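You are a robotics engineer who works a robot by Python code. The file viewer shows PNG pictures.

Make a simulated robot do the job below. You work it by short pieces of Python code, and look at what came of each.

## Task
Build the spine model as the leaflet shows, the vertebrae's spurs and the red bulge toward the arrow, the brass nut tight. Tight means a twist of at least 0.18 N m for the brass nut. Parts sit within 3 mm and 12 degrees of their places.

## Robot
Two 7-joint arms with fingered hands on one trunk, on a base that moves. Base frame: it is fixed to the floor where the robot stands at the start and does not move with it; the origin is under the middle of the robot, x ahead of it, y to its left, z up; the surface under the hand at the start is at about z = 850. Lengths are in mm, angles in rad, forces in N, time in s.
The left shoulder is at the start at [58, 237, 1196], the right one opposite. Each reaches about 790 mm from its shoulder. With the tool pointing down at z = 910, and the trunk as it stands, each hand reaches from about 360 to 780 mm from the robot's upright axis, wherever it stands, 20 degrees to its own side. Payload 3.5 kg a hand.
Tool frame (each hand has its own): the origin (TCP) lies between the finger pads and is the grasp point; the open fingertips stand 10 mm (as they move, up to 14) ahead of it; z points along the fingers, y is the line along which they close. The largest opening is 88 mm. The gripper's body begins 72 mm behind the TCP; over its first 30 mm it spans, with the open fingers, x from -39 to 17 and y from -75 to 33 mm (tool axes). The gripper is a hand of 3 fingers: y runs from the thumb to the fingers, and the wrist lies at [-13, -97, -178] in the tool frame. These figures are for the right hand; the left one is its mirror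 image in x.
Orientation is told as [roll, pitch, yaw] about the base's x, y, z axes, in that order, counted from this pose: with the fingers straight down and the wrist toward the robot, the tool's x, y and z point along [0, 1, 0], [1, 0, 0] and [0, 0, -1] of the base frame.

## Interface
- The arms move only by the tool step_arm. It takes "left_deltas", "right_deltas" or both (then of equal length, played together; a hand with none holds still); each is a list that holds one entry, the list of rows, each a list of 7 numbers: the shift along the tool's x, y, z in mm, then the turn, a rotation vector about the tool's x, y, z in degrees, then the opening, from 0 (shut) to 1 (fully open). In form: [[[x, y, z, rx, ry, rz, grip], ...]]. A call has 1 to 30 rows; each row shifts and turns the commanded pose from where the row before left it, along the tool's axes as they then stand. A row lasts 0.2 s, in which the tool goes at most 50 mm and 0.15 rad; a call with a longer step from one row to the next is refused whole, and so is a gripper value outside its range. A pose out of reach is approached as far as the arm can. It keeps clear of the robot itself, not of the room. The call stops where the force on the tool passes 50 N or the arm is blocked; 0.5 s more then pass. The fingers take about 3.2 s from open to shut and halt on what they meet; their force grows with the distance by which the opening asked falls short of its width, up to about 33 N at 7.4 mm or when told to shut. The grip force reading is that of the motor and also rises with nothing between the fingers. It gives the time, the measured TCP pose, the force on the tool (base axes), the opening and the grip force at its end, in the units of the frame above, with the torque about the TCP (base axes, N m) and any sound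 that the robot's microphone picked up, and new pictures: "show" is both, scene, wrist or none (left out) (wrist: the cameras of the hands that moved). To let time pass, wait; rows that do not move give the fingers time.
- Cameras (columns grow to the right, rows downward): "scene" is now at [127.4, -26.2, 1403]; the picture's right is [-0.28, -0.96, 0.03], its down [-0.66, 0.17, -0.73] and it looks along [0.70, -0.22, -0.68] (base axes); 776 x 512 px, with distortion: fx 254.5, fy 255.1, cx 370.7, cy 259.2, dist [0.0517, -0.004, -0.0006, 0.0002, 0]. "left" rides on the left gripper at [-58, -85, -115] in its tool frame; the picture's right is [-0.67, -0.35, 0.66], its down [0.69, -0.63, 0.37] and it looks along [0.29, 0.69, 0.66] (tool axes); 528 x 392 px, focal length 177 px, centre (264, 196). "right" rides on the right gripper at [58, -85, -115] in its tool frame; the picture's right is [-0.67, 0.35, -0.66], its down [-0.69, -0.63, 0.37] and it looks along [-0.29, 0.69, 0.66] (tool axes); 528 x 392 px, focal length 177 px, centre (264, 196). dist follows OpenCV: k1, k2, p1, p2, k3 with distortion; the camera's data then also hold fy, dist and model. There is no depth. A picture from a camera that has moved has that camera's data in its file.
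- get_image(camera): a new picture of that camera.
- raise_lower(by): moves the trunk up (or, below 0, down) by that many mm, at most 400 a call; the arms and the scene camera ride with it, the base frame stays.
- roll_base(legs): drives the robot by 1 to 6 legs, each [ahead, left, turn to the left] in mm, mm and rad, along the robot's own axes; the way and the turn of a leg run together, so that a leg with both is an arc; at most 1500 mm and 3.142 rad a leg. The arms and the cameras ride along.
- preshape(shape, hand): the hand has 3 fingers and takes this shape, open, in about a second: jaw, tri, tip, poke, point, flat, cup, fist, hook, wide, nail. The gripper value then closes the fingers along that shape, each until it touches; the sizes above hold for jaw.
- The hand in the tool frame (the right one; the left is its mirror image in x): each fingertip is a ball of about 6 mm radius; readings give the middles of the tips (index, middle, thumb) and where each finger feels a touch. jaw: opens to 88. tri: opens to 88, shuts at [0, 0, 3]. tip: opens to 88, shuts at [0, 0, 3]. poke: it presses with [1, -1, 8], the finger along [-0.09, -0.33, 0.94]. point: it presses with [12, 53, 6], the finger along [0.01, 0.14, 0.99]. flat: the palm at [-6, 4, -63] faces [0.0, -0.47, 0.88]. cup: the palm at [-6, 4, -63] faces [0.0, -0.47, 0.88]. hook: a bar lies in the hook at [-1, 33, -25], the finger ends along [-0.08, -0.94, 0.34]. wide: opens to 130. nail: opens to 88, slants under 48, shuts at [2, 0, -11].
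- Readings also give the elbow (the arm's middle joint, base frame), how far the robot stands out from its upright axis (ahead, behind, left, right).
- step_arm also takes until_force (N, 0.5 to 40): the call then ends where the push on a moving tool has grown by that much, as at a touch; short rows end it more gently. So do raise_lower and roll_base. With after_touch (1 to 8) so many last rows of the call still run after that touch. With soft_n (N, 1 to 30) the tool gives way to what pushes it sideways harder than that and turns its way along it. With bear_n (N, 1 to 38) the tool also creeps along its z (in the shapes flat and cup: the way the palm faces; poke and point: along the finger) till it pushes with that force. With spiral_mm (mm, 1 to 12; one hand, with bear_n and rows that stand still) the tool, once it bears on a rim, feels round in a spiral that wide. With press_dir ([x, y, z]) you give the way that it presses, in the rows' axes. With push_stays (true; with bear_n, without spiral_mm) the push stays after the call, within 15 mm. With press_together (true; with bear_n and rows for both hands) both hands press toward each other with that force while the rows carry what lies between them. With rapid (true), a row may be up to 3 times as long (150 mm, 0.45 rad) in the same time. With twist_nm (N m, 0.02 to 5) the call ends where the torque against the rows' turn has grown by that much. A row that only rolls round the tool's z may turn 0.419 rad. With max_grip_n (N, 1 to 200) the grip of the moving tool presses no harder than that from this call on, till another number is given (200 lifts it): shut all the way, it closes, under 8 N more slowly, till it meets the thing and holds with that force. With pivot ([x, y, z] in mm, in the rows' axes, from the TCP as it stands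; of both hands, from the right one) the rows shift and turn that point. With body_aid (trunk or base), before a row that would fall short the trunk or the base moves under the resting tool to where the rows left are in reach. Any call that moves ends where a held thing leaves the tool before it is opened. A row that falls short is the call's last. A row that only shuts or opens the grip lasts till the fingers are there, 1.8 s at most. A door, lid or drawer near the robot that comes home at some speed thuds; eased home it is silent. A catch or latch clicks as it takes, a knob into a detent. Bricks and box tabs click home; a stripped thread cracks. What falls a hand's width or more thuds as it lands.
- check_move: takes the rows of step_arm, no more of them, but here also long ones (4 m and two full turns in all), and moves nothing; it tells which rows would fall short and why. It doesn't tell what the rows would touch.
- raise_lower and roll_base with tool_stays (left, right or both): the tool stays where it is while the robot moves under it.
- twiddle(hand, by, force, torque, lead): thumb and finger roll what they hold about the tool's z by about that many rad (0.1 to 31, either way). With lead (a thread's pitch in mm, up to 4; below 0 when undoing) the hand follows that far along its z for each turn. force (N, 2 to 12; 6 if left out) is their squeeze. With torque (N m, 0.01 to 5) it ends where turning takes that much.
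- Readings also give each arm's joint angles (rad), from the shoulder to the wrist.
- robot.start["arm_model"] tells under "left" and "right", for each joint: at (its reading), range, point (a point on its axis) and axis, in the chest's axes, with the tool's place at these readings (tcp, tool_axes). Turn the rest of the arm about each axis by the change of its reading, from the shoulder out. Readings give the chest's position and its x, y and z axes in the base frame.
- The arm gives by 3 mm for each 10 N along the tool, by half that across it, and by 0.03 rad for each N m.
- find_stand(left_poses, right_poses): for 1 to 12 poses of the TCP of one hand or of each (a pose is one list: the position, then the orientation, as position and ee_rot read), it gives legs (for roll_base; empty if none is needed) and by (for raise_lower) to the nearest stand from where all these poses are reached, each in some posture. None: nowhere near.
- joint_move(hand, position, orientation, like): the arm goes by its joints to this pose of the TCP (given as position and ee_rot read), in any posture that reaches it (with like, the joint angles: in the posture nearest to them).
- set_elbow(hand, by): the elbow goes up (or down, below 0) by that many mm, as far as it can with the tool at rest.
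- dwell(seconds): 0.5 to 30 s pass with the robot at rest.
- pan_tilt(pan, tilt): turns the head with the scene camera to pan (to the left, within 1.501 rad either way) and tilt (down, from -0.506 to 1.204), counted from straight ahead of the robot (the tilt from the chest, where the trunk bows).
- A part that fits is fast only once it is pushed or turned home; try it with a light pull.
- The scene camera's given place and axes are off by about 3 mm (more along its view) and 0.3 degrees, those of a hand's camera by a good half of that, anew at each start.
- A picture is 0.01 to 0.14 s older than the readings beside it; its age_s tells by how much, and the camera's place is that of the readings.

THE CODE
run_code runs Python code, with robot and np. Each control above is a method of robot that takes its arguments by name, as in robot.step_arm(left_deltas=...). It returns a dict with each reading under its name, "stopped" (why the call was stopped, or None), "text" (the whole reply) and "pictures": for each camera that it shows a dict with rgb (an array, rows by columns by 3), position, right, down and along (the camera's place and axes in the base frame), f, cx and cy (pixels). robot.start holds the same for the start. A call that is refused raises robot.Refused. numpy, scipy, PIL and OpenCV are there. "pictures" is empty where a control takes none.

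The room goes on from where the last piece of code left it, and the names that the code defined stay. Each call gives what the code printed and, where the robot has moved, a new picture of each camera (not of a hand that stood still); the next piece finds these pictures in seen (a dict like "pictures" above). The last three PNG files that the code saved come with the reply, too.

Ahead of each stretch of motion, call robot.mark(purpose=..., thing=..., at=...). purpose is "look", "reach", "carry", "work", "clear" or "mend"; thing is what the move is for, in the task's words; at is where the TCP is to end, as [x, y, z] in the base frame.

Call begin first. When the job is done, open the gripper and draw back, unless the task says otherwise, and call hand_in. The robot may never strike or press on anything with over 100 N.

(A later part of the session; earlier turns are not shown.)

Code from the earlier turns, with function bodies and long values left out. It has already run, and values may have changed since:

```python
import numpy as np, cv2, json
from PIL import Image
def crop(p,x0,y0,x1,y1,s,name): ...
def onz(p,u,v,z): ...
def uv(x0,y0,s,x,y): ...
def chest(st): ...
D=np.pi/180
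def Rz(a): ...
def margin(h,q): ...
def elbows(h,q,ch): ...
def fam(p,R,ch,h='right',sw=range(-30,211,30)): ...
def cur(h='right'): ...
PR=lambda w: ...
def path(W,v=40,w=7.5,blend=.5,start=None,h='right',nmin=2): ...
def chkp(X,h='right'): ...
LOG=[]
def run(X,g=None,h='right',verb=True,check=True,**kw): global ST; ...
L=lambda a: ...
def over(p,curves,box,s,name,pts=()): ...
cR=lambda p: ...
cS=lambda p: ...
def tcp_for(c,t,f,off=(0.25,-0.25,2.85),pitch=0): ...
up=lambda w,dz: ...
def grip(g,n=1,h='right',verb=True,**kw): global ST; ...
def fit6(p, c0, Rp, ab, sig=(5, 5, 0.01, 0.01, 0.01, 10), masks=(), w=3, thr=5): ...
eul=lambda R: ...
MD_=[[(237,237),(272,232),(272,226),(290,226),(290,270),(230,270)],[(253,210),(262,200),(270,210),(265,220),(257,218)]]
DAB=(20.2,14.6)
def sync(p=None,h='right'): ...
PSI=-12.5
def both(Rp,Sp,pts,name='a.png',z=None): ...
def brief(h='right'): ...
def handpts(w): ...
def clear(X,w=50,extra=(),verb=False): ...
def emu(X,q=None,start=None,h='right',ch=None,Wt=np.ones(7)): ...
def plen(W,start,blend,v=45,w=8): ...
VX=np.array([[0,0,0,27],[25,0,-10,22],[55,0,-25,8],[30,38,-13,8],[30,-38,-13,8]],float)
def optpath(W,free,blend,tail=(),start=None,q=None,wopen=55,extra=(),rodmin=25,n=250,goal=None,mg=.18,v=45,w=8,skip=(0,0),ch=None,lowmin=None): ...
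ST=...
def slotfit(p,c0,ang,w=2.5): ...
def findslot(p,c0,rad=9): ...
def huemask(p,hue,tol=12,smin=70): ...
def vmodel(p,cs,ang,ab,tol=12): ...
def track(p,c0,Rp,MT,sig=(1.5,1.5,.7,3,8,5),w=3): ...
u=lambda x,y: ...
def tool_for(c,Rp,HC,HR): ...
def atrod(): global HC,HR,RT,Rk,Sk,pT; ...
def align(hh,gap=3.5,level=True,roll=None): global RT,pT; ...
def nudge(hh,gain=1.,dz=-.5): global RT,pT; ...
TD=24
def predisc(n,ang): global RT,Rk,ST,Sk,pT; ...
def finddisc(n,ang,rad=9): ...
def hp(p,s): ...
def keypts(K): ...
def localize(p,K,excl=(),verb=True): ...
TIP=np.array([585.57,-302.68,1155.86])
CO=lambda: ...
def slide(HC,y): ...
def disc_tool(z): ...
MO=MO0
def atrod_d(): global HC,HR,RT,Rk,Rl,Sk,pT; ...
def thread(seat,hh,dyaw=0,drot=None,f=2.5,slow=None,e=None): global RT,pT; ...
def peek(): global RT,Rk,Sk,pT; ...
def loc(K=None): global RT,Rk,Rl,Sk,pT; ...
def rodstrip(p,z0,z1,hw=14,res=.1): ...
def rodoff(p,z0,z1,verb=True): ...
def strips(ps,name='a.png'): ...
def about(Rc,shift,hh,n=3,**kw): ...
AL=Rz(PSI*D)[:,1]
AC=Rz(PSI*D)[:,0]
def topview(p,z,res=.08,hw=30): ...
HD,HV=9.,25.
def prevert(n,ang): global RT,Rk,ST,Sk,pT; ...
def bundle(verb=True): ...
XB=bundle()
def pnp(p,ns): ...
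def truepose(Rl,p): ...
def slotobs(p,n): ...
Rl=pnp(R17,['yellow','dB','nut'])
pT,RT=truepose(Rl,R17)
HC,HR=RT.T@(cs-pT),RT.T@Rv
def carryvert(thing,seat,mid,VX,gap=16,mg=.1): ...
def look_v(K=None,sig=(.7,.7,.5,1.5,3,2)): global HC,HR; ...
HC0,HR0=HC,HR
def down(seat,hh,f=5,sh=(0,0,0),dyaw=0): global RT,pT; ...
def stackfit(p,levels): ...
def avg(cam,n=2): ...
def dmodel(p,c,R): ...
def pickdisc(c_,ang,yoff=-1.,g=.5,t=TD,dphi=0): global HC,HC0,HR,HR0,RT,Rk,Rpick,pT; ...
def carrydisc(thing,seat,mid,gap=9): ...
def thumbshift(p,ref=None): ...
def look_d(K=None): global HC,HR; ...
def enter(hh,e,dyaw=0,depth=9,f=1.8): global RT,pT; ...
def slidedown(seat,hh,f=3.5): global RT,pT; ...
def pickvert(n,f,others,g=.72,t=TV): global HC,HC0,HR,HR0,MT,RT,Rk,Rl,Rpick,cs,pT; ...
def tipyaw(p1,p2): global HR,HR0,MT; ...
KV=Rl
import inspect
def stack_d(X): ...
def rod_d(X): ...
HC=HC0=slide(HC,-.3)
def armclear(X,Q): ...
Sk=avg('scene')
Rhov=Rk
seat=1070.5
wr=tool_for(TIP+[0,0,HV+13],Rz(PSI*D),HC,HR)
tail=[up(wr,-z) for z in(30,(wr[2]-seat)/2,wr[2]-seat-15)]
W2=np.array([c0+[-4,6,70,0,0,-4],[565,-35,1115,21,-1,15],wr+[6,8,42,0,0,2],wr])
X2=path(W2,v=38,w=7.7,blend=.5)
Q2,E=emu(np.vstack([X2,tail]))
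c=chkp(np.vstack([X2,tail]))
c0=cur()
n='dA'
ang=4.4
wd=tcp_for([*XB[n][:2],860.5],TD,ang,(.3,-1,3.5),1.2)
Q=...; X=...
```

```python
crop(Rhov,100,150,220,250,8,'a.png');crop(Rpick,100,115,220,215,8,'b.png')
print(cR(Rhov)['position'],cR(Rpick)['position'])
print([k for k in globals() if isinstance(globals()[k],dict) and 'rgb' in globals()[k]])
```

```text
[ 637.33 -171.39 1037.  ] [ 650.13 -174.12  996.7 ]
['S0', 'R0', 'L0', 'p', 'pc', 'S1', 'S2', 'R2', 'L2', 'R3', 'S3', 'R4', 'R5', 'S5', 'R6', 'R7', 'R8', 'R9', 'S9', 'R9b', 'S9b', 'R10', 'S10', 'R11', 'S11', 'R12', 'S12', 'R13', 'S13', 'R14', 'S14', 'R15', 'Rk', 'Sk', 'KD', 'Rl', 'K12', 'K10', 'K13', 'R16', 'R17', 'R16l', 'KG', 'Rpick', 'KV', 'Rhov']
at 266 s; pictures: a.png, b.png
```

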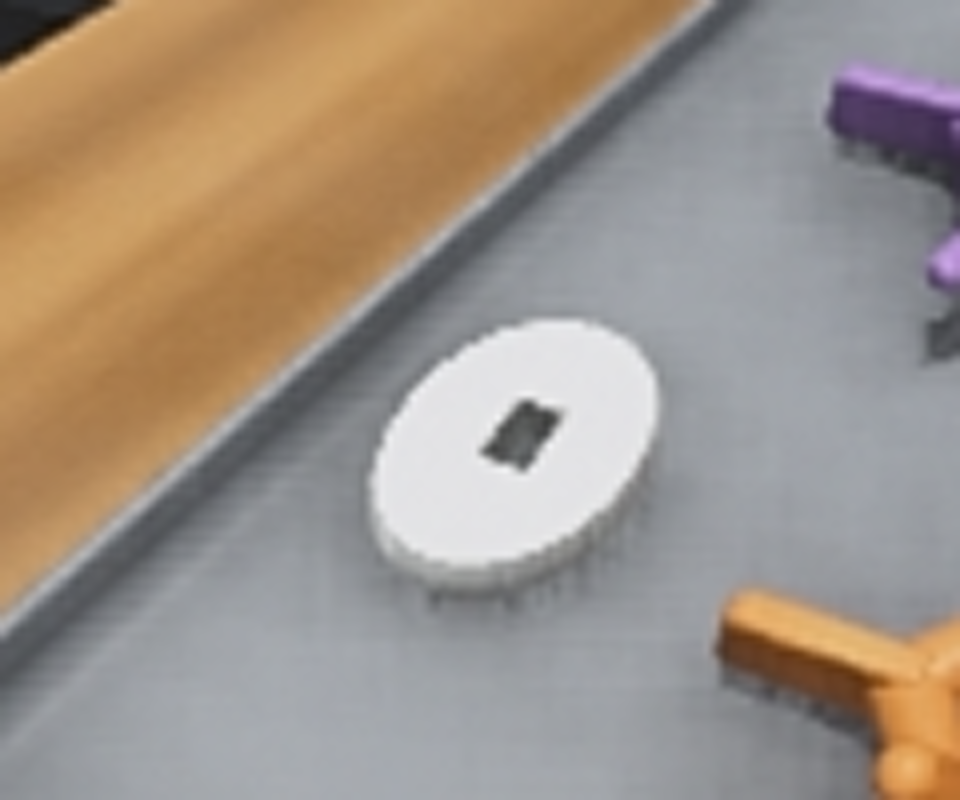

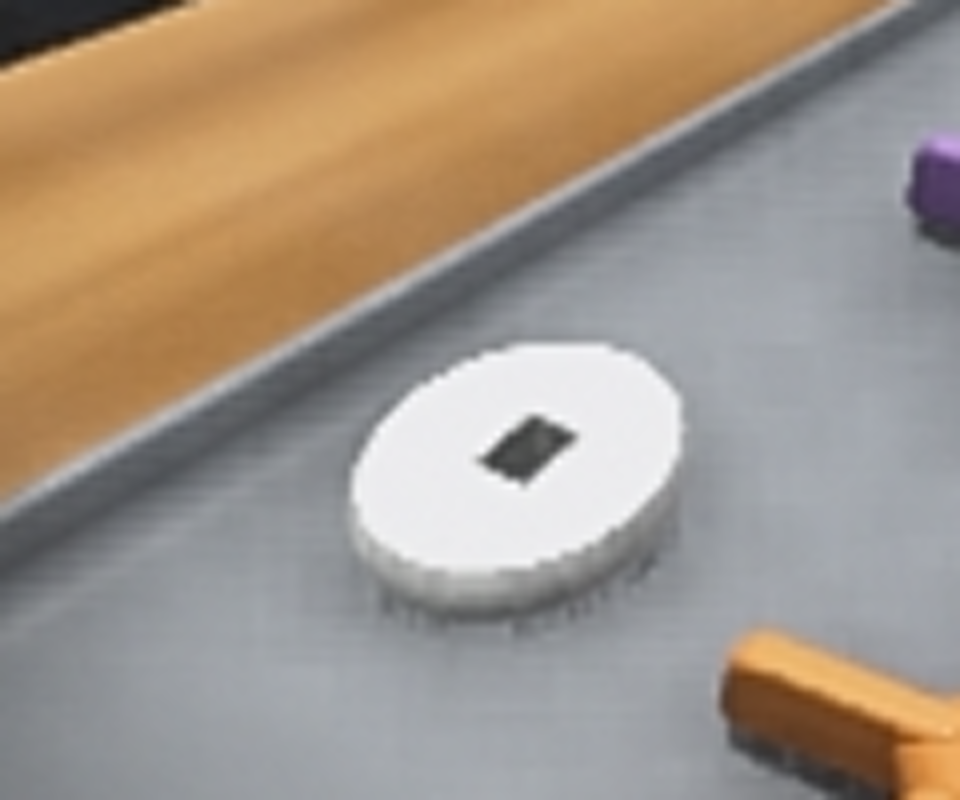

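```python
for z in(854,858,862.6,866):
    print(z,'inner top',onz(cR(Rhov),*uv(100,150,8,300,378),z),onz(cR(Rpick),*uv(100,115,8,330,339),z),'foot',onz(cR(Rhov),*uv(100,150,8,300,409),z),onz(cR(Rpick),*uv(100,115,8,330,381),z))
print('disc edge',onz(cR(Rhov),*uv(100,150,8,430,374),862.6),onz(cR(Rpick),*uv(100,115,8,440,373),862.6))
for P in(Rhov,Rpick):
    cs_,a1,_=slotfit(cR(P),findslot(cR(P),XB['dA']),4.4);c_,R_,e,U=fit6(cR(P),cs_,Rz(a1*D),DAB,masks=[],w=2);print(cs_,a1,c_,eul(R_),e)
for s in LOG[-14:]:print(s['right_grip_width'],s['right_fingertips'])
```

```text
854 inner top [527.51 -73.89 854.  ] [525.64 -68.12 854.  ] foot [530.66 -78.04 854.  ] [530.71 -73.69 854.  ]
858 inner top [529.91 -76.02 858.  ] [529.13 -71.09 858.  ] foot [532.99 -80.08 858.  ] [534.06 -76.51 858.  ]
862.6 inner top [532.67 -78.47 862.6 ] [533.15 -74.51 862.6 ] foot [535.67 -82.43 862.6 ] [537.9  -79.75 862.6 ]
866 inner top [534.71 -80.28 866.  ] [536.11 -77.04 866.  ] foot [537.65 -84.16 866.  ] [540.75 -82.14 866.  ]
disc edge [544.64 -70.77 862.6 ] [544.93 -71.49 862.6 ]
[559.4  -73.72 862.62] 4.706052628579217 [559.43 -73.76 862.62] [0.   0.   3.54] (0.19, 112)
[559.62 -75.29 862.62] 3.1781149958361166 [559.65 -75.36 862.62] [0.   0.   4.25] (0.1, 112)
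82.2 [[4.6, 49.0, 2.4], [-8.8, 49.7, 2.9], [0.5, -50.7, 1.5]]
43.8 [[0.1, 27.5, 3.4], [-6.7, -2.7, -40.0], [0.2, -29.0, 2.7]]
26.8 [[0.7, 20.4, 3.7], [-7.0, -2.7, -45.4], [0.0, -18.4, 2.7]]
26.8 [[0.7, 20.4, 3.7], [-7.5, -2.3, -48.6], [0.0, -18.4, 2.7]]
25.4 [[0.5, 20.1, 4.4], [-6.8, -2.6, -46.9], [-1.4, -20.0, 1.9]]
28.4 [[-0.4, 20.0, 3.1], [-7.2, -3.6, -44.9], [0.1, -19.8, 1.7]]
27.2 [[-0.4, 20.0, 3.1], [-7.4, -2.2, -46.8], [-0.1, -18.9, 2.9]]
44.5 [[0.2, 27.6, 3.1], [-7.0, -3.2, -40.5], [-0.3, -28.8, 1.5]]
84.4 [[0.2, 48.0, 2.0], [-7.0, -3.2, -40.5], [0.6, -50.0, 1.1]]
61.1 [[4.5, 36.7, 3.1], [-9.8, 38.1, 3.2], [-0.1, -37.3, 3.1]]
38.2 [[4.5, 23.4, 3.3], [-9.0, 25.3, 3.0], [0.2, -26.8, 3.0]]
37.9 [[4.5, 23.4, 3.3], [-9.0, 25.3, 3.0], [-0.5, -27.3, 1.6]]
37.9 [[4.5, 23.4, 3.3], [-9.0, 25.3, 3.0], [-0.3, -27.1, 2.1]]
37.9 [[4.5, 23.4, 3.3], [-9.3, 25.3, 2.7], [-0.3, -27.1, 2.1]]
at 266 s; pictures: none, as the robot has not moved
```

```python
for i,s in enumerate(LOG):
    if s.get('right_grip_force',0)>1.5 and s['time_s']<160:print(i,s['time_s'],s['right_position'],np.round(np.array(s['right_ee_rot'])/D),s['right_grip_width'],s['right_grip_force'],s.get('right_touch'))
print(MD_,MO)
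```

```text
4 25.0 [856.7, 62.8, 864.3] [ 30.   0. -63.] 23.4 6.7 [[-1.2, 14.7, 5.6], None, [-0.2, -17.4, 3.7]]
5 29.6 [np.float64(638.7368738587528), np.float64(-281.8009643004515), np.float64(1192.7447918801322)] [ 30.  -0. -12.] 22.1 2.8 [[0.6, 16.3, 4.1], None, [1.0, -16.8, 2.8]]
6 31.4 [np.float64(586.1344692071061), np.float64(-307.05457011384965), np.float64(1169.9259816743267)] [ 29.  -0. -12.] 22.4 3.2 [[-0.3, 13.7, 3.6], None, [0.8, -16.1, 2.6]]
7 32.9 [np.float64(587.8853997270451), np.float64(-307.3060891274003), np.float64(1165.0791296104653)] [ 29.  -0. -12.] 23.3 3.8 [[-0.2, 14.3, 3.7], None, [0.6, -17.2, 3.4]]
8 35.9 [np.float64(586.8604755104323), np.float64(-307.1380456516634), np.float64(1153.3317391113865)] [ 29.  -0. -12.] 22.8 2.9 [[0.4, 15.0, 4.0], None, [0.4, -16.3, 2.6]]
9 40.6 [np.float64(586.1252206312354), np.float64(-306.14082994780387), np.float64(1067.5610489219039)] [ 29.  -0. -12.] 22.8 3.0 [[0.5, 13.6, 4.2], None, [-0.2, -16.0, 3.3]]
10 46.1 [np.float64(586.1142851492916), np.float64(-308.17019826272053), np.float64(967.104408875068)] [ 29.  -0. -12.] 24.8 3.6 [[1.8, 14.0, 4.1], None, [0.8, -15.8, 3.4]]
14 57.5 [np.float64(619.6464121540179), np.float64(122.60505918120157), np.float64(870.5191139718634)] [25. -0. 93.] 44.4 9.9 [[5.2, 21.8, 3.3], [-7.7, 22.0, 3.0], [-1.3, -27.9, 1.7]]
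15 64.0 [np.float64(587.0356147766064), np.float64(-307.27415864130387), np.float64(1181.4474995185963)] [  25.    0. -105.] 43.0 9.8 [[3.5, 22.0, 2.4], [-8.1, 21.4, 4.5], [-1.3, -27.8, 2.6]]
16 65.6 [np.float64(583.5242342724773), np.float64(-302.8761402391118), np.float64(1173.4687105671894)] [  24.    0. -105.] 43.0 10.3 [[3.5, 21.9, 2.5], [-8.2, 21.5, 3.6], [-0.6, -27.7, 1.7]]
17 66.3 [np.float64(584.8001810767919), np.float64(-306.9485963158287), np.float64(1174.428509554515)] [  24.    0. -105.] 43.0 9.9 [[4.2, 21.3, 2.7], [-8.0, 21.6, 3.9], [-0.4, -28.1, 2.1]]
18 72.7 [586.1, -303.8, 1063.9] [  24.    0. -105.] 42.4 10.1 [[4.0, 21.6, 2.7], [-7.6, 22.7, 4.1], [-1.4, -28.2, 2.0]]
19 76.8 [np.float64(584.8981945840636), np.float64(-306.0346205547726), np.float64(982.2202107731808)] [  24.    0. -105.] 43.5 9.7 [[4.6, 22.4, 3.9], [-7.6, 22.0, 5.0], [-0.8, -27.8, 1.5]]
23 88.2 [np.float64(673.5525377679528), np.float64(101.4255928909629), np.float64(864.0348287608618)] [24.  1. -4.] 29.7 7.1 [[-1.0, 18.6, 5.7], None, [0.4, -19.3, 3.5]]
27 96.0 [np.float64(670.6972225070996), np.float64(101.91256072270696), np.float64(864.6640749525302)] [ 24.   1. -49.] 31.8 3.0 [[0.0, 15.4, 2.6], None, [1.6, -17.8, 2.8]]
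28 97.4 [np.float64(671.8530093439864), np.float64(101.40930796411082), np.float64(863.6602617452307)] [ 24.   1. -49.] 31.0 6.9 [[-1.9, 18.0, 5.4], None, [1.1, -18.0, 2.9]]
29 98.8 [np.float64(669.6303293025529), np.float64(101.54795626172042), np.float64(892.286081702886)] [ 24.   1. -49.] 31.2 2.6 [[-0.6, 15.8, 3.1], None, [1.5, -18.4, 2.9]]
30 103.1 [np.float64(583.5200054924215), np.float64(-303.8294562016671), np.float64(1176.0284736261026)] [ 24.   1. -53.] 28.6 3.0 [[-1.6, 15.2, 3.2], None, [1.1, -18.1, 3.4]]
31 104.9 [np.float64(583.0683637531552), np.float64(-305.0725019319291), np.float64(1165.7607452242344)] [ 24.   1. -51.] 28.7 4.6 [[-0.8, 15.9, 3.2], None, [1.5, -17.9, 2.6]]
32 106.7 [np.float64(584.4584936547394), np.float64(-301.2450068026569), np.float64(1165.5914991029365)] [  9.   1. -48.] 30.1 3.3 [[-1.2, 14.6, 2.9], None, [0.9, -17.7, 2.1]]
33 108.6 [np.float64(584.9727670140118), np.float64(-303.4836943360345), np.float64(1163.7781451202616)] [  9.   1. -46.] 30.5 3.6 [[-0.3, 16.3, 3.5], None, [0.6, -17.4, 2.8]]
34 111.3 [np.float64(584.5911181214422), np.float64(-303.27170031579686), np.float64(1153.9366768164268)] [  9.   1. -46.] 30.4 3.6 [[-0.9, 16.1, 2.5], None, [0.5, -17.9, 1.9]]
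35 113.2 [np.float64(585.3122094877311), np.float64(-303.9473816346591), np.float64(1145.3254946930583)] [  9.   1. -45.] 28.6 4.3 [[-0.1, 15.9, 3.3], None, [0.6, -17.0, 3.0]]
36 119.6 [584.3, -305.5, 1029.0] [ 24.   1. -48.] 29.8 2.7 [[-0.4, 15.8, 2.8], None, [0.8, -18.2, 3.0]]
37 121.9 [np.float64(585.6681723477543), np.float64(-305.760854814652), np.float64(1001.2002163529673)] [ 24.   1. -48.] 28.4 4.5 [[-0.2, 15.8, 4.5], None, [-0.6, -18.1, 3.2]]
41 132.4 [np.float64(756.5956396889717), np.float64(-63.43781855181778), np.float64(869.7092204985228)] [-30.   0.  28.] 43.0 10.2 [[4.2, 23.2, 4.4], [-8.1, 22.7, 2.7], [-0.6, -25.1, 3.8]]
42 136.4 [np.float64(584.5714352527516), np.float64(-299.24355602607915), np.float64(1186.4578127254124)] [-30.   0.  76.] 42.8 10.3 [[3.6, 22.5, 4.3], [-9.3, 23.0, 3.9], [-1.2, -24.7, 2.6]]
43 140.8 [np.float64(583.511246574281), np.float64(-301.0112615198293), np.float64(1136.6271141069956)] [-30.   0.  75.] 42.1 9.5 [[3.8, 22.7, 3.7], [-8.8, 22.6, 2.6], [-1.5, -25.5, 2.7]]
44 147.0 [np.float64(582.8263644379787), np.float64(-302.810928558401), np.float64(1016.1836651420306)] [-30.   0.  75.] 41.4 9.7 [[3.6, 23.9, 4.8], [-8.0, 22.6, 2.2], [-0.7, -24.9, 3.3]]
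[[(237, 237), (272, 232), (272, 226), (290, 226), (290, 270), (230, 270)], [(253, 210), (262, 200), (270, 210), (265, 220), (257, 218)]] [[(240, 256), (262, 245), (268, 235), (300, 235), (300, 300), (215, 300)]]
at 266 s; pictures: none, as the robot has not moved
```

```python
XB['dA']=np.array([558.5,-74.3,862.62]);ang=4.
wd=tcp_for([*XB[n][:2],860.5],TD,ang-90,(.3,-1,3.5),1.2);print(wd);fam(*PR(wd),chest(ST))
W,X,Q=optpath([c0+[-78,28,20,-2,2,12],[545,-150,1000,22,0,-86],up(wd,27)],{0:[5,5,5,1,1,3],1:[15,15,15,1,1,4]},.5,tail=[wd,up(wd,-3)],skip=(3,0),lowmin=930,n=150,rodmin=28,wopen=67,mg=.1)
print(Q);clear(X,67);armclear(X,Q);print(chkp(np.vstack([X,wd,up(wd,-3)])))
```

```text
[556.88 -75.48 863.55  24.     1.2  -86.  ]
  -30  0.12 -0.43  0.71  2.39 -0.11 -1.65  1.44 m-0.03  |  0.12 -0.43  0.71  2.39  2.04  1.65 -2.69 m-0.03  | 
    0 -0.14 -0.02  0.35  2.38  0.19 -2.00  2.02 m 0.14  | -0.14 -0.02  0.35  2.38  2.00  2.00 -2.44 m 0.14  | 
   30 -0.24  0.47  0.10  2.37  0.62 -2.29  2.69 m 0.14  | -0.24  0.47  0.10  2.37  2.10  2.29 -2.11 m 0.14  | 
   60 -0.24  0.91 -0.10  2.37  0.94 -2.34 -3.08 m-0.08  | -0.24  0.91 -0.10  2.37  2.34  2.34 -1.68 m 0.14  | 
   90 -0.10  1.31 -0.41  2.38  1.10 -2.20 -2.74 m 0.13  | -0.10  1.31 -0.41  2.38  2.69  2.20 -1.14 m 0.13  | 
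  120  1.09  1.61 -1.86  2.41  1.06 -1.83 -2.39 m 0.10  |  0.75  1.62 -1.47  2.41  3.01  1.90 -0.53 m-0.15  | 
  150  1.75  1.36 -2.68  2.38  0.99 -1.58 -2.16 m-0.11  |  1.81  1.28 -2.76  2.38 -3.06  1.53  0.15 m-0.20  | 
  180 -1.11  2.98  0.06  2.31  0.92 -1.05 -1.88 m-0.41  | -1.11  2.98  0.06  2.31 -2.79  1.05  0.69 m-0.41  | 
  210  1.91  0.30  2.96  2.37  0.56 -0.94 -1.21 m-0.40  |  1.91  0.30  2.96  2.37 -3.08  0.94  1.44 m-0.40  | 
cost 36.9 rows 11 minmargin 0.02 err 0.008
[[ 494. -284. 1128.   20.    1.  -96.]
 [ 563. -167.  991.   22.    1.  -81.]
 [ 557.  -75.  891.   24.    1.  -86.]]
[[-0.84  1.38  1.08  2.    1.66 -2.18  2.9 ]
 [-0.88  1.31  1.19  2.08  1.73 -2.25  2.86]
 [-0.91  1.2   1.29  2.21  1.8  -2.3   2.8 ]
 [-0.87  1.17  1.18  2.32  1.73 -2.24  2.79]
 [-0.81  1.18  1.02  2.37  1.61 -2.17  2.81]
 [-0.76  1.22  0.84  2.41  1.48 -2.11  2.86]
 [-0.7   1.27  0.64  2.43  1.37 -2.06  2.96]
 [-0.39  1.01  0.39  2.46  1.29 -2.36  2.98]
 [-0.27  0.77  0.24  2.47  1.13 -2.52  2.98]
 [-0.24  0.68  0.14  2.46  1.   -2.53  2.98]
 [-0.23  0.64  0.09  2.44  0.93 -2.52  2.98]
 [-0.26  0.69  0.01  2.38  0.82 -2.36  2.98]
 [-0.27  0.7   0.    2.38  0.81 -2.35  2.98]]
card 192 rod [11, 16, 34, 41, 36, 37, 51, 59, 74, 99, 115] low [1075, 1083, 1091, 1065, 1035, 1004, 972, 940, 908, 887, 876]
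forearm axis to rod [162, 184, 217, 224, 227, 236, 244, 257, 283, 293, 298] to card [316, 346, 384, 380, 368, 359, 358, 364, 380, 394, 401] elbow end [ 239.46 -137.47  953.31] wrist [ 466.28   12.1  1049.87]
every row is in reach
at 266 s; pictures: scene
```

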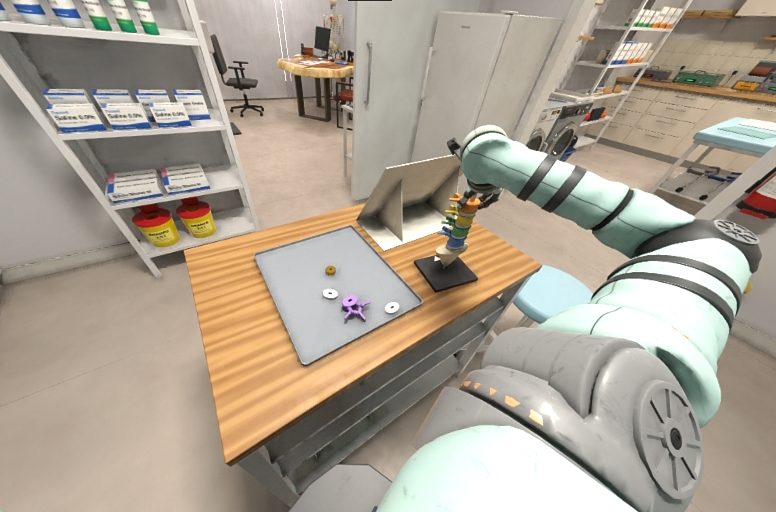

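```python
TA=22;wd=tcp_for([*XB[n][:2],860.5],TA,ang-90,(.3,-1,3.5),1.2)
W=np.array([[502,-280,1114,21,1,-95],[560,-165,995,21,1,-78],up(wd,27)])
X=path(W,v=38,w=8,blend=.5);Q,E=emu(np.vstack([X,wd]));print(margin('right',Q).min(),E.max());clear(X,64);c=chkp(np.vstack([X,wd,up(wd,-3)]));print(c)
if c.startswith('every'):
    robot.mark(purpose='clear',thing='orange vertebra',at=L(W[0][:3]))
    grip(.72,verb=False);brief();print(ST['right_fingertips'])
    robot.mark(purpose='reach',thing='plain disc',at=L(wd[:3]))
    X=path(W,v=38,w=8,blend=.5)
    run(X,g=np.interp(np.arange(len(X)),[4,10],[.72,1]),verb=False);brief()
    if not ST['stopped']:predisc(n,ang)
```

```text
0.020000000000000018 0.183548983783478
card 191 rod [9, 14, 27, 37, 35, 36, 46, 58, 66, 83, 104, 117] low [1074, 1079, 1085, 1065, 1040, 1014, 988, 961, 933, 905, 886, 877]
every row is in reach
None | t 267.0 [ 586.7  -302.8  1086.1    24.29    0.4  -104.97] F [0.3, 0.0, -0.5] [0.59, 0.25, 0.98] T [0.01, 0.01, 0.01] w 62.5 gf 0.0 touch None q [-0.822, 1.424, 1.025, 1.962, 1.63, -2.145, 2.929] {}
[[6.0, 36.6, 3.7], [-9.2, 36.9, 2.6], [-0.3, -38.4, 1.8]]
None | t 269.8 [557.2  -75.5  889.8   22.17   1.09 -85.83] F [-0.1, 0.4, 0.3] None T [-0.01, -0.01, 0.02] w 87.5 gf 0.0 touch None q [-0.211, 0.644, 0.087, 2.435, 0.988, -2.581, 3.012] {}
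scene (array([555.67, -79.75, 862.62,   2.13,  20.2 ,  14.6 ]), np.float64(0.645315950640147))
at 271 s; pictures: scene, right, a.png, b.png
```

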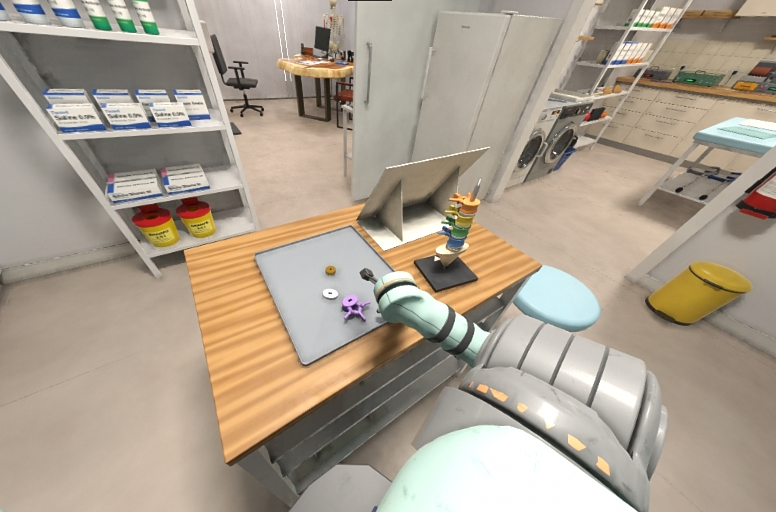

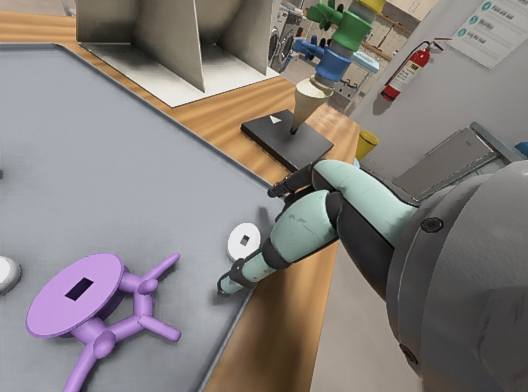

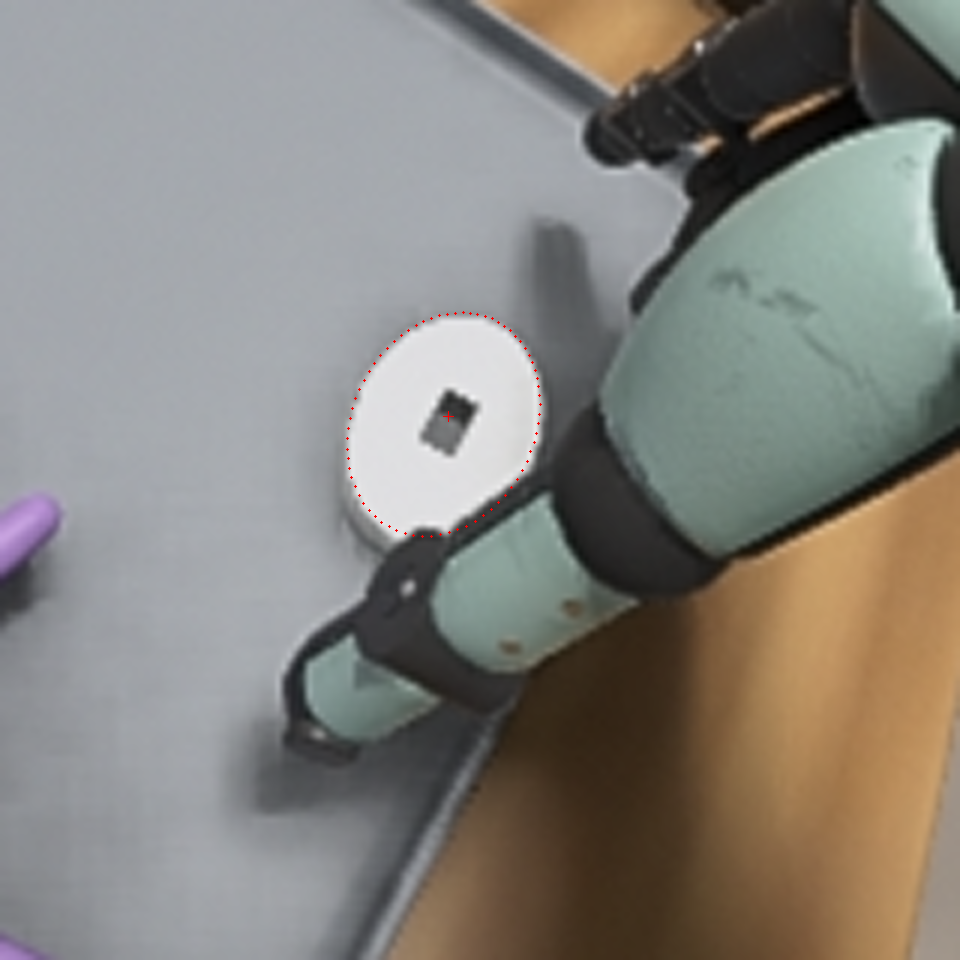

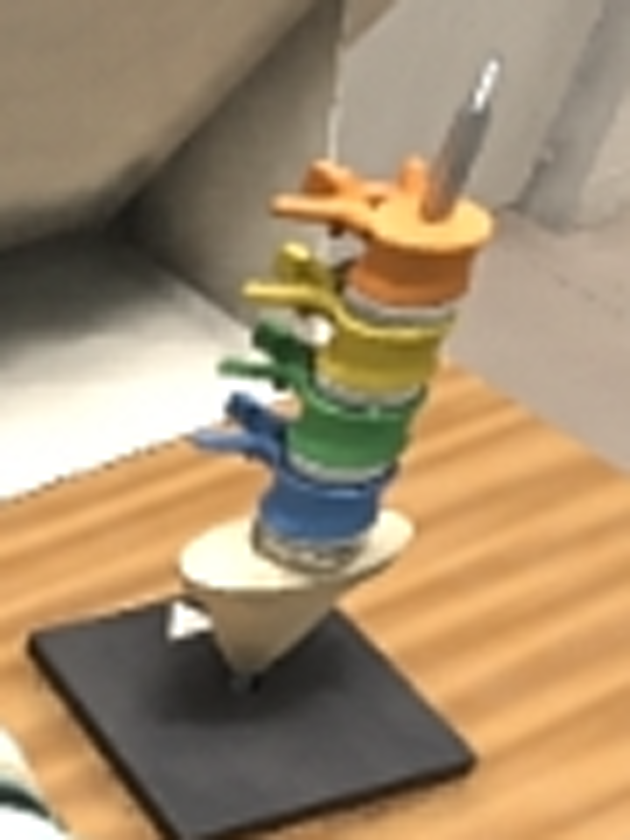

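```python
src=inspect.getsource(pickdisc).replace('abs(o[0]-.3)>2.5','abs(o[0]-.3)>1.2').replace('def pickdisc','def pickdiscL');exec(src)
c_,ang=finddisc(n,ang)
if abs(ang-4)<3 and np.linalg.norm(c_-XB[n])<3:
    ang=(ang+4)/2
    pickdiscL(c_,ang,g=.62,t=TA,dphi=-90)
```

```text
[557.81 -73.53 862.62] 3.5671721152255853 [557.92 -73.62 862.62] [-0.    0.    2.99] (0.14, 92)
stopped in row 13 (right hand): the force on the tool changed by as much as was asked; the commanded pose now lies on the row's line, as far along as the tool got | t 273.7 [556.3  -75.8  864.6   21.77   0.74 -86.34] F [0.5, -0.1, 0.2] None T [0.0, -0.02, 0.0] w 56.2 gf 0.1 touch [[-5.3, 35.3, 9.1], None, None] q [-0.218, 0.428, 0.122, 2.375, 0.642, -2.37, 2.676] {}
disc in tool [-0.36 -0.82  4.07] [[-0.1, 32.7, 3.8], [-8.7, -2.9, -39.9], [0.3, -34.6, 2.6]]
None | t 276.0 [556.4  -75.5  864.5   21.77   0.74 -86.34] F [0.3, 1.2, 1.0] [0.56, -0.01, 2.29] T [-0.03, -0.05, 0.0] w 38.7 gf 3.6 touch [[-1.6, 24.0, 6.1], None, [2.0, -21.7, 3.2]] q [-0.213, 0.401, 0.134, 2.377, 0.618, -2.36, 2.641] {}
[[-0.1, 26.5, 3.0], [-7.1, -3.3, -45.5], [-0.4, -26.0, 2.9]]
[558.62 -74.59 862.65] 3.9121606312011665 [558.74 -74.83 862.65] [-0.    0.    2.44] (0.18, 69) HC [1.38 0.28 2.7 ]
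at 276 s; pictures: scene, right, a.png
```

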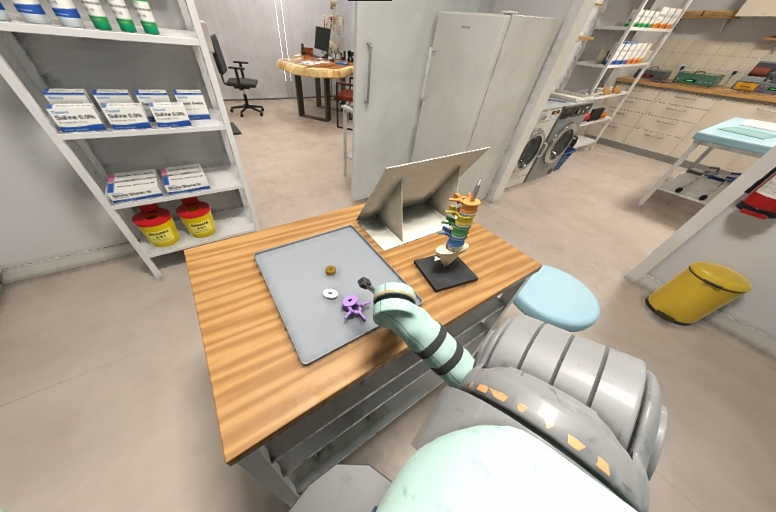

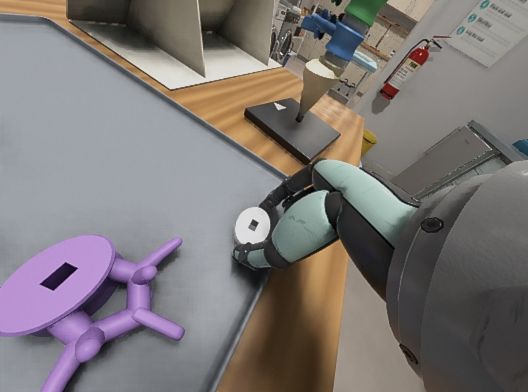

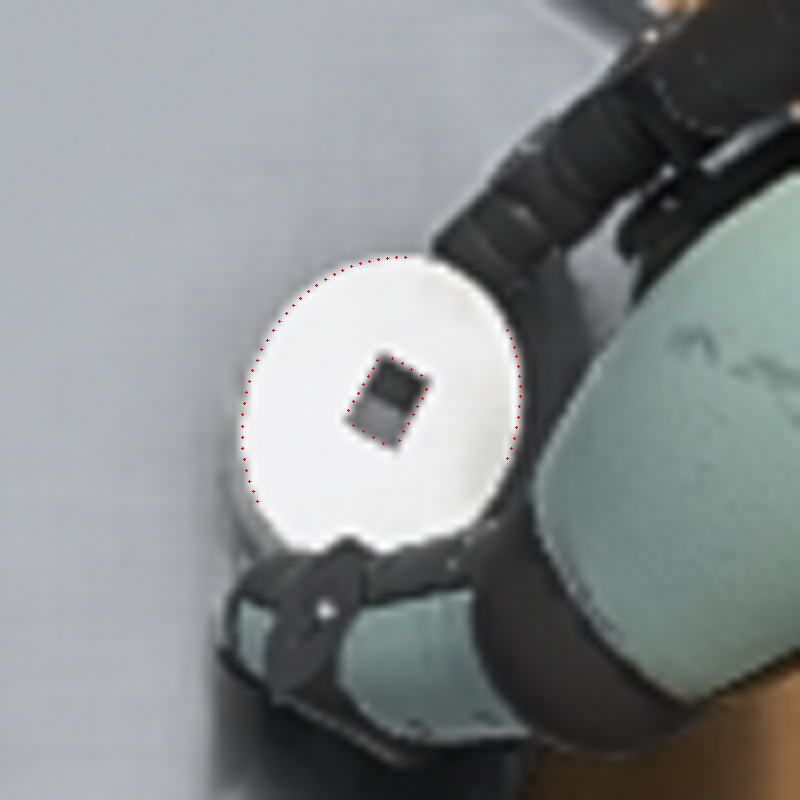

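```python
HC=HC0=slide(HC,-.3);seat=1095.5
c0=cur();wr=tool_for(TIP+[0,0,HD+8],Rz(PSI*D),HC,HR);print(wr);pre=[up(c0,z) for z in(3,9)]
tail=[up(wr,-z) for z in(30,50,wr[2]-seat-10)]
W2,X2,Q2=optpath([c0+[2,-10,80,0,0,2],[560,-190,1150,22,0,-82],wr+[2,12,42,0,0,3],wr],{1:[15,20,20,1,1,4]},.5,start=pre[-1],tail=tail,extra=[[0,0,5,20]],rodmin=22,skip=(0,4),n=80,lowmin=935,v=34,mg=.08)
X2=np.vstack([pre,X2]);print(Q2);clear(X2,40);c=chkp(np.vstack([X2,tail]));print(c)
ML=[[(228,246),(240,243),(250,240),(268,238),(272,226),(290,226),(290,270),(228,270)],[(257,204),(262,198),(274,210),(270,216)]]
def look_dl():
    global HC,HR
    loc(KV);cs,a1,_=slotfit(Rl,findslot(Rl,pT+RT@HC,7),eul(RT@HR0)[2]);HC=slide(RT.T@(cs-pT),-.3);print('slot yaw',round(a1,1),'tray-based',eul(RT@HR0))
    c_,R_,e,U=fit6(Rl,pT+RT@HC,RT@HR0,DAB,sig=(.3,.3,.05,1,4,3),masks=ML,w=2,thr=12);HR=RT.T@R_;HC=RT.T@(c_-pT)
    bo=c_+R_@[0,0,-HD]-TIP;print('top',Rz(-PSI*D)@(c_-TIP),'bottom across/along',Rz(-PSI*D)@bo,eul(R_),e,'HC',HC,ST['right_fingertips'])
    Image.fromarray(np.hstack([over(Rl,[U],(200,185,290,284),9,None,[TIP])[:880],strips([Rl,cS(Sk)],None)])).save('a.png')
```

```text
[ 583.22 -302.54 1174.     21.86    0.8  -101.08]
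cost 52.3 rows 16 minmargin 0.02 err 0.016
[[ 558.  -85.  945.   22.    1.  -84.]
 [ 627. -220. 1166.   21.   -1.  -80.]
 [ 585. -291. 1216.   22.    1.  -98.]
 [ 583. -303. 1174.   22.    1. -101.]]
[[-0.2   0.39  0.17  2.4   0.66 -2.41  2.62]
 [-0.15  0.35  0.24  2.45  0.73 -2.51  2.58]
 [-0.06  0.3   0.36  2.49  0.83 -2.66  2.52]
 [ 0.06  0.27  0.48  2.49  0.98 -2.84  2.51]
 [ 0.26  0.16  0.67  2.49  0.84 -2.84  2.17]
 [ 0.45  0.14  0.81  2.47  0.74 -2.84  1.94]
 [ 0.61  0.17  0.91  2.42  0.65 -2.83  1.76]
 [ 0.73  0.24  0.97  2.36  0.6  -2.84  1.64]
 [ 0.83  0.31  1.01  2.29  0.55 -2.84  1.55]
 [ 0.92  0.4   1.03  2.21  0.51 -2.84  1.5 ]
 [ 0.98  0.48  1.03  2.13  0.48 -2.84  1.48]
 [ 1.03  0.58  1.03  2.04  0.45 -2.84  1.48]
 [ 1.06  0.66  1.03  1.97  0.41 -2.84  1.51]
 [ 1.03  0.74  1.04  1.91  0.37 -2.82  1.56]
 [ 0.96  0.72  1.07  1.92  0.37 -2.77  1.58]
 [ 0.92  0.71  1.08  1.93  0.37 -2.75  1.59]
 [ 0.83  0.66  1.11  1.97  0.39 -2.7   1.6 ]
 [ 0.78  0.62  1.12  1.99  0.4  -2.66  1.61]
 [ 0.72  0.59  1.13  2.    0.41 -2.61  1.61]]
card 178 rod [130, 130, 128, 125, 119, 111, 106, 96, 78, 63, 51, 45, 35, 29, 21, 20, 19, 15] low [852, 856, 864, 878, 902, 933, 961, 989, 1017, 1044, 1070, 1097, 1123, 1149, 1171, 1186, 1171, 1161]
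every row is in reach
at 276 s; pictures: scene
```

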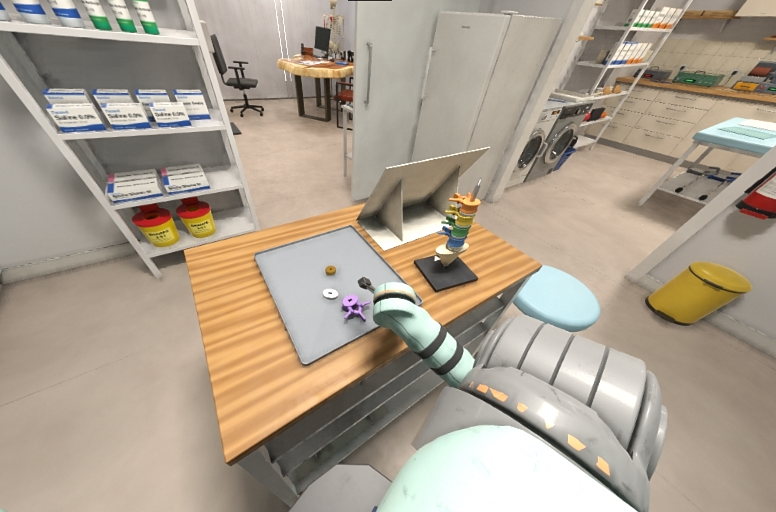

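```python
ch=chest(ST)
print(np.round(elbows('right',Q2,ch)@ch[1].T+ch[0]))
for w_ in([565,-95,905,22,0,-72],[570,-120,945,22,0,-60],[570,-170,1020,22,0,-62]):
    print(w_);fam(*PR(w_),ch,sw=range(0,76,15))
W2,X2,Q2=optpath([c0+[12,-45,65,0,0,26],[565,-195,1120,22,0,-66],wr+[2,12,42,0,0,5],wr],{0:[8,10,8,1,1,4],1:[15,20,20,1,1,4]},.5,start=pre[-1],tail=tail,extra=[[0,0,5,20]],rodmin=22,skip=(0,4),n=120,lowmin=900,v=34,mg=.12,goal=lambda Q,k:100*max(0,1.5-Q[k-1,4]))
print(Q2);print(np.round(elbows('right',Q2,ch)@ch[1].T+ch[0]));X2=np.vstack([pre,X2]);clear(X2,40);c=chkp(np.vstack([X2,tail]));print(c)
```

```text
[[ 226.  -75.  915.]
 [ 237.  -65.  909.]
 [ 261.  -46.  901.]
 [ 295.  -32.  899.]
 [ 346.   15.  899.]
 [ 396.   37.  916.]
 [ 439.   45.  941.]
 [ 473.   41.  968.]
 [ 499.   32.  996.]
 [ 519.   19. 1024.]
 [ 532.    3. 1051.]
 [ 540.  -15. 1075.]
 [ 541.  -35. 1094.]
 [ 534.  -57. 1101.]
 [ 524.  -63. 1082.]
 [ 519.  -64. 1072.]
 [ 505.  -61. 1044.]
 [ 494.  -59. 1026.]
 [ 482.  -57. 1011.]]
[565, -95, 905, 22, 0, -72]
    0 -0.05  0.02  0.56  2.45  0.46 -2.08  1.69 m 0.06  | -0.05  0.02  0.56  2.45  2.20  2.08 -2.86 m 0.06  | 
   15 -0.16  0.24  0.43  2.45  0.62 -2.15  1.99 m 0.07  | -0.16  0.24  0.43  2.45  2.27  2.15 -2.64 m 0.07  | 
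   30 -0.24  0.46  0.34  2.44  0.75 -2.18  2.26 m 0.07  | -0.24  0.46  0.34  2.44  2.36  2.18 -2.41 m 0.07  | 
   45 -0.31  0.68  0.25  2.44  0.85 -2.16  2.49 m 0.08  | -0.31  0.68  0.25  2.44  2.49  2.16 -2.15 m 0.08  | 
   60 -0.37  0.94  0.17  2.43  0.93 -2.09  2.73 m 0.08  | -0.37  0.94  0.17  2.43  2.65  2.09 -1.84 m 0.08  | 
   75 -0.40  1.14  0.10  2.43  0.97 -2.01  2.88 m 0.08  | -0.40  1.14  0.10  2.43  2.78  2.01 -1.60 m 0.08  | 
[570, -120, 945, 22, 0, -60]
    0  0.05  0.13  0.80  2.47  0.86 -2.24  1.52 m 0.05  |  0.12  0.06  0.86  2.47  2.35  2.25  2.96 m 0.04  | 
   15 -0.10  0.31  0.68  2.46  0.95 -2.19  1.75 m 0.06  | -0.10  0.31  0.68  2.46  2.55  2.19 -2.94 m 0.06  | 
   30 -0.24  0.51  0.58  2.45  1.00 -2.10  1.95 m 0.06  | -0.24  0.51  0.58  2.45  2.71  2.10 -2.62 m 0.06  | 
   45 -0.37  0.71  0.52  2.44  1.02 -1.97  2.12 m 0.07  | -0.32  0.63  0.54  2.45  2.81  2.03 -2.44 m 0.05  | 
   60 -0.50  0.94  0.47  2.43  1.02 -1.82  2.29 m 0.08  | -0.45  0.86  0.48  2.44  2.97  1.88 -2.12 m-0.11  | 
   75 -0.63  1.16  0.45  2.43  1.00 -1.67  2.44 m 0.09  |  2.45  2.77 -2.69  2.42  3.08  1.57 -1.80 m-0.21  | 
[570, -170, 1020, 22, 0, -62]
    0  0.19  0.41  0.99  2.41  1.46 -2.82  1.96 m 0.04  |  0.19  0.41  0.99  2.41  2.08  2.82  2.59 m 0.04  | 
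   15  0.00  0.55  0.90  2.40  1.46 -2.61  2.04 m 0.11  |  0.07  0.50  0.93  2.41  2.33  2.69  2.89 m 0.11  | 
   30 -0.18  0.70  0.85  2.40  1.43 -2.37  2.10 m 0.12  | -0.15  0.68  0.85  2.40  2.75  2.41 -2.88 m 0.12  | 
   45 -0.38  0.88  0.82  2.39  1.39 -2.12  2.16 m 0.13  | -0.29  0.81  0.83  2.39  2.97  2.23 -2.59 m-0.10  | 
   60 -0.58  1.04  0.82  2.38  1.35 -1.88  2.22 m 0.14  | -0.58  1.04  0.82  2.38 -3.00  1.88 -2.13 m-0.13  | 
   75 -0.83  1.20  0.88  2.37  1.30 -1.64  2.29 m 0.15  | -0.83  1.20  0.88  2.37 -2.83  1.64 -1.84 m 0.03  | 
cost 17.0 rows 17 minmargin 0.12 err 0.006
[[ 585. -145.  918.   22.    1.  -60.]
 [ 604. -171. 1142.   24.   -1.  -66.]
 [ 585. -291. 1216.   22.    1.  -96.]
 [ 583. -303. 1174.   22.    1. -101.]]
[[-0.23  0.45  0.16  2.38  0.66 -2.31  2.6 ]
 [-0.27  0.55  0.21  2.39  0.72 -2.2   2.52]
 [-0.35  0.68  0.3   2.37  0.8  -2.    2.37]
 [-0.39  0.77  0.42  2.36  0.91 -1.89  2.24]
 [-0.4   0.83  0.53  2.36  1.04 -1.9   2.19]
 [-0.39  0.89  0.62  2.36  1.17 -1.95  2.2 ]
 [-0.38  0.96  0.7   2.36  1.31 -2.03  2.25]
 [-0.38  1.05  0.77  2.35  1.44 -2.1   2.32]
 [-0.39  1.14  0.85  2.33  1.56 -2.17  2.39]
 [-0.41  1.22  0.94  2.28  1.68 -2.22  2.46]
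 [-0.45  1.3   1.03  2.22  1.78 -2.28  2.53]
 [-0.5   1.37  1.11  2.14  1.86 -2.35  2.61]
 [-0.56  1.42  1.18  2.05  1.92 -2.43  2.69]
 [-0.62  1.46  1.24  1.95  1.97 -2.49  2.77]
 [-0.68  1.49  1.27  1.86  1.98 -2.54  2.84]
 [-0.68  1.48  1.22  1.86  1.94 -2.51  2.87]
 [-0.68  1.46  1.19  1.87  1.91 -2.49  2.88]
 [-0.64  1.41  1.1   1.91  1.81 -2.42  2.86]
 [-0.62  1.38  1.04  1.93  1.75 -2.37  2.85]
 [-0.61  1.35  0.98  1.95  1.69 -2.33  2.84]]
[[ 221.  -94.  925.]
 [ 218. -122.  943.]
 [ 211. -158.  975.]
 [ 210. -180.  999.]
 [ 216. -192. 1014.]
 [ 225. -203. 1028.]
 [ 237. -214. 1046.]
 [ 248. -225. 1069.]
 [ 257. -235. 1094.]
 [ 264. -242. 1120.]
 [ 269. -246. 1145.]
 [ 272. -248. 1168.]
 [ 272. -249. 1187.]
 [ 273. -249. 1203.]
 [ 274. -248. 1214.]
 [ 271. -249. 1208.]
 [ 269. -249. 1205.]
 [ 263. -250. 1188.]
 [ 259. -250. 1177.]
 [ 256. -249. 1167.]]
card 184 rod [130, 130, 121, 105, 81, 61, 59, 61, 63, 59, 57, 56, 51, 43, 31, 20, 20, 19, 15] low [852, 856, 862, 867, 878, 895, 921, 951, 982, 1014, 1045, 1076, 1106, 1133, 1156, 1173, 1185, 1171, 1161]
every row is in reach
at 276 s; pictures: scene
```

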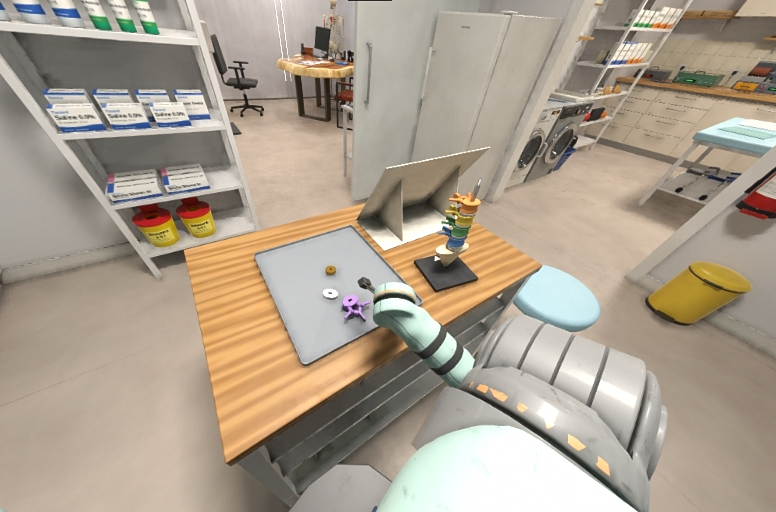

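```python
if c.startswith('every'):
    robot.mark(purpose='carry',thing='plain disc',at=[584,-303,seat+11])
    run(X2,verb=False);brief()
    if not ST['stopped']:look_dl();rodoff(Rl,1085,1105)
```

```text
None | t 280.3 [ 581.3  -304.3  1172.8    22.      0.86 -101.47] F [-1.1, -0.8, 0.1] None T [-0.01, 0.02, -0.01] w 37.6 gf 2.8 touch [[0.8, 22.5, 3.9], None, [1.1, -20.5, 3.1]] q [-0.812, 1.487, 1.286, 1.859, 1.911, -2.426, 2.866] {}
loc [ 1.63 -0.06 -2.55  0.43 -0.11  0.05] sd [0.22 0.16 0.09] shift at TCP [-0.41  0.49  2.92] n 42695
slot yaw -10.5 tray-based [ -0.21  -0.27 -12.76]
top [-1.5  -2.11 16.6 ] bottom across/along [-1.59 -2.31  7.6 ] [ -1.3    0.61 -10.17] (0.1, 84) HC [ 1.51 -0.28  2.31] [[-0.6, 25.4, 4.3], [-8.1, -2.5, -47.3], [0.4, -25.0, 3.5]]
  rod z 1085-1105: left 3.5 right -1.4 centre 1.05 width 4.9 (expected 6.0) along [ 0.97 -0.26]
at 280 s; pictures: scene, right, a.png
```

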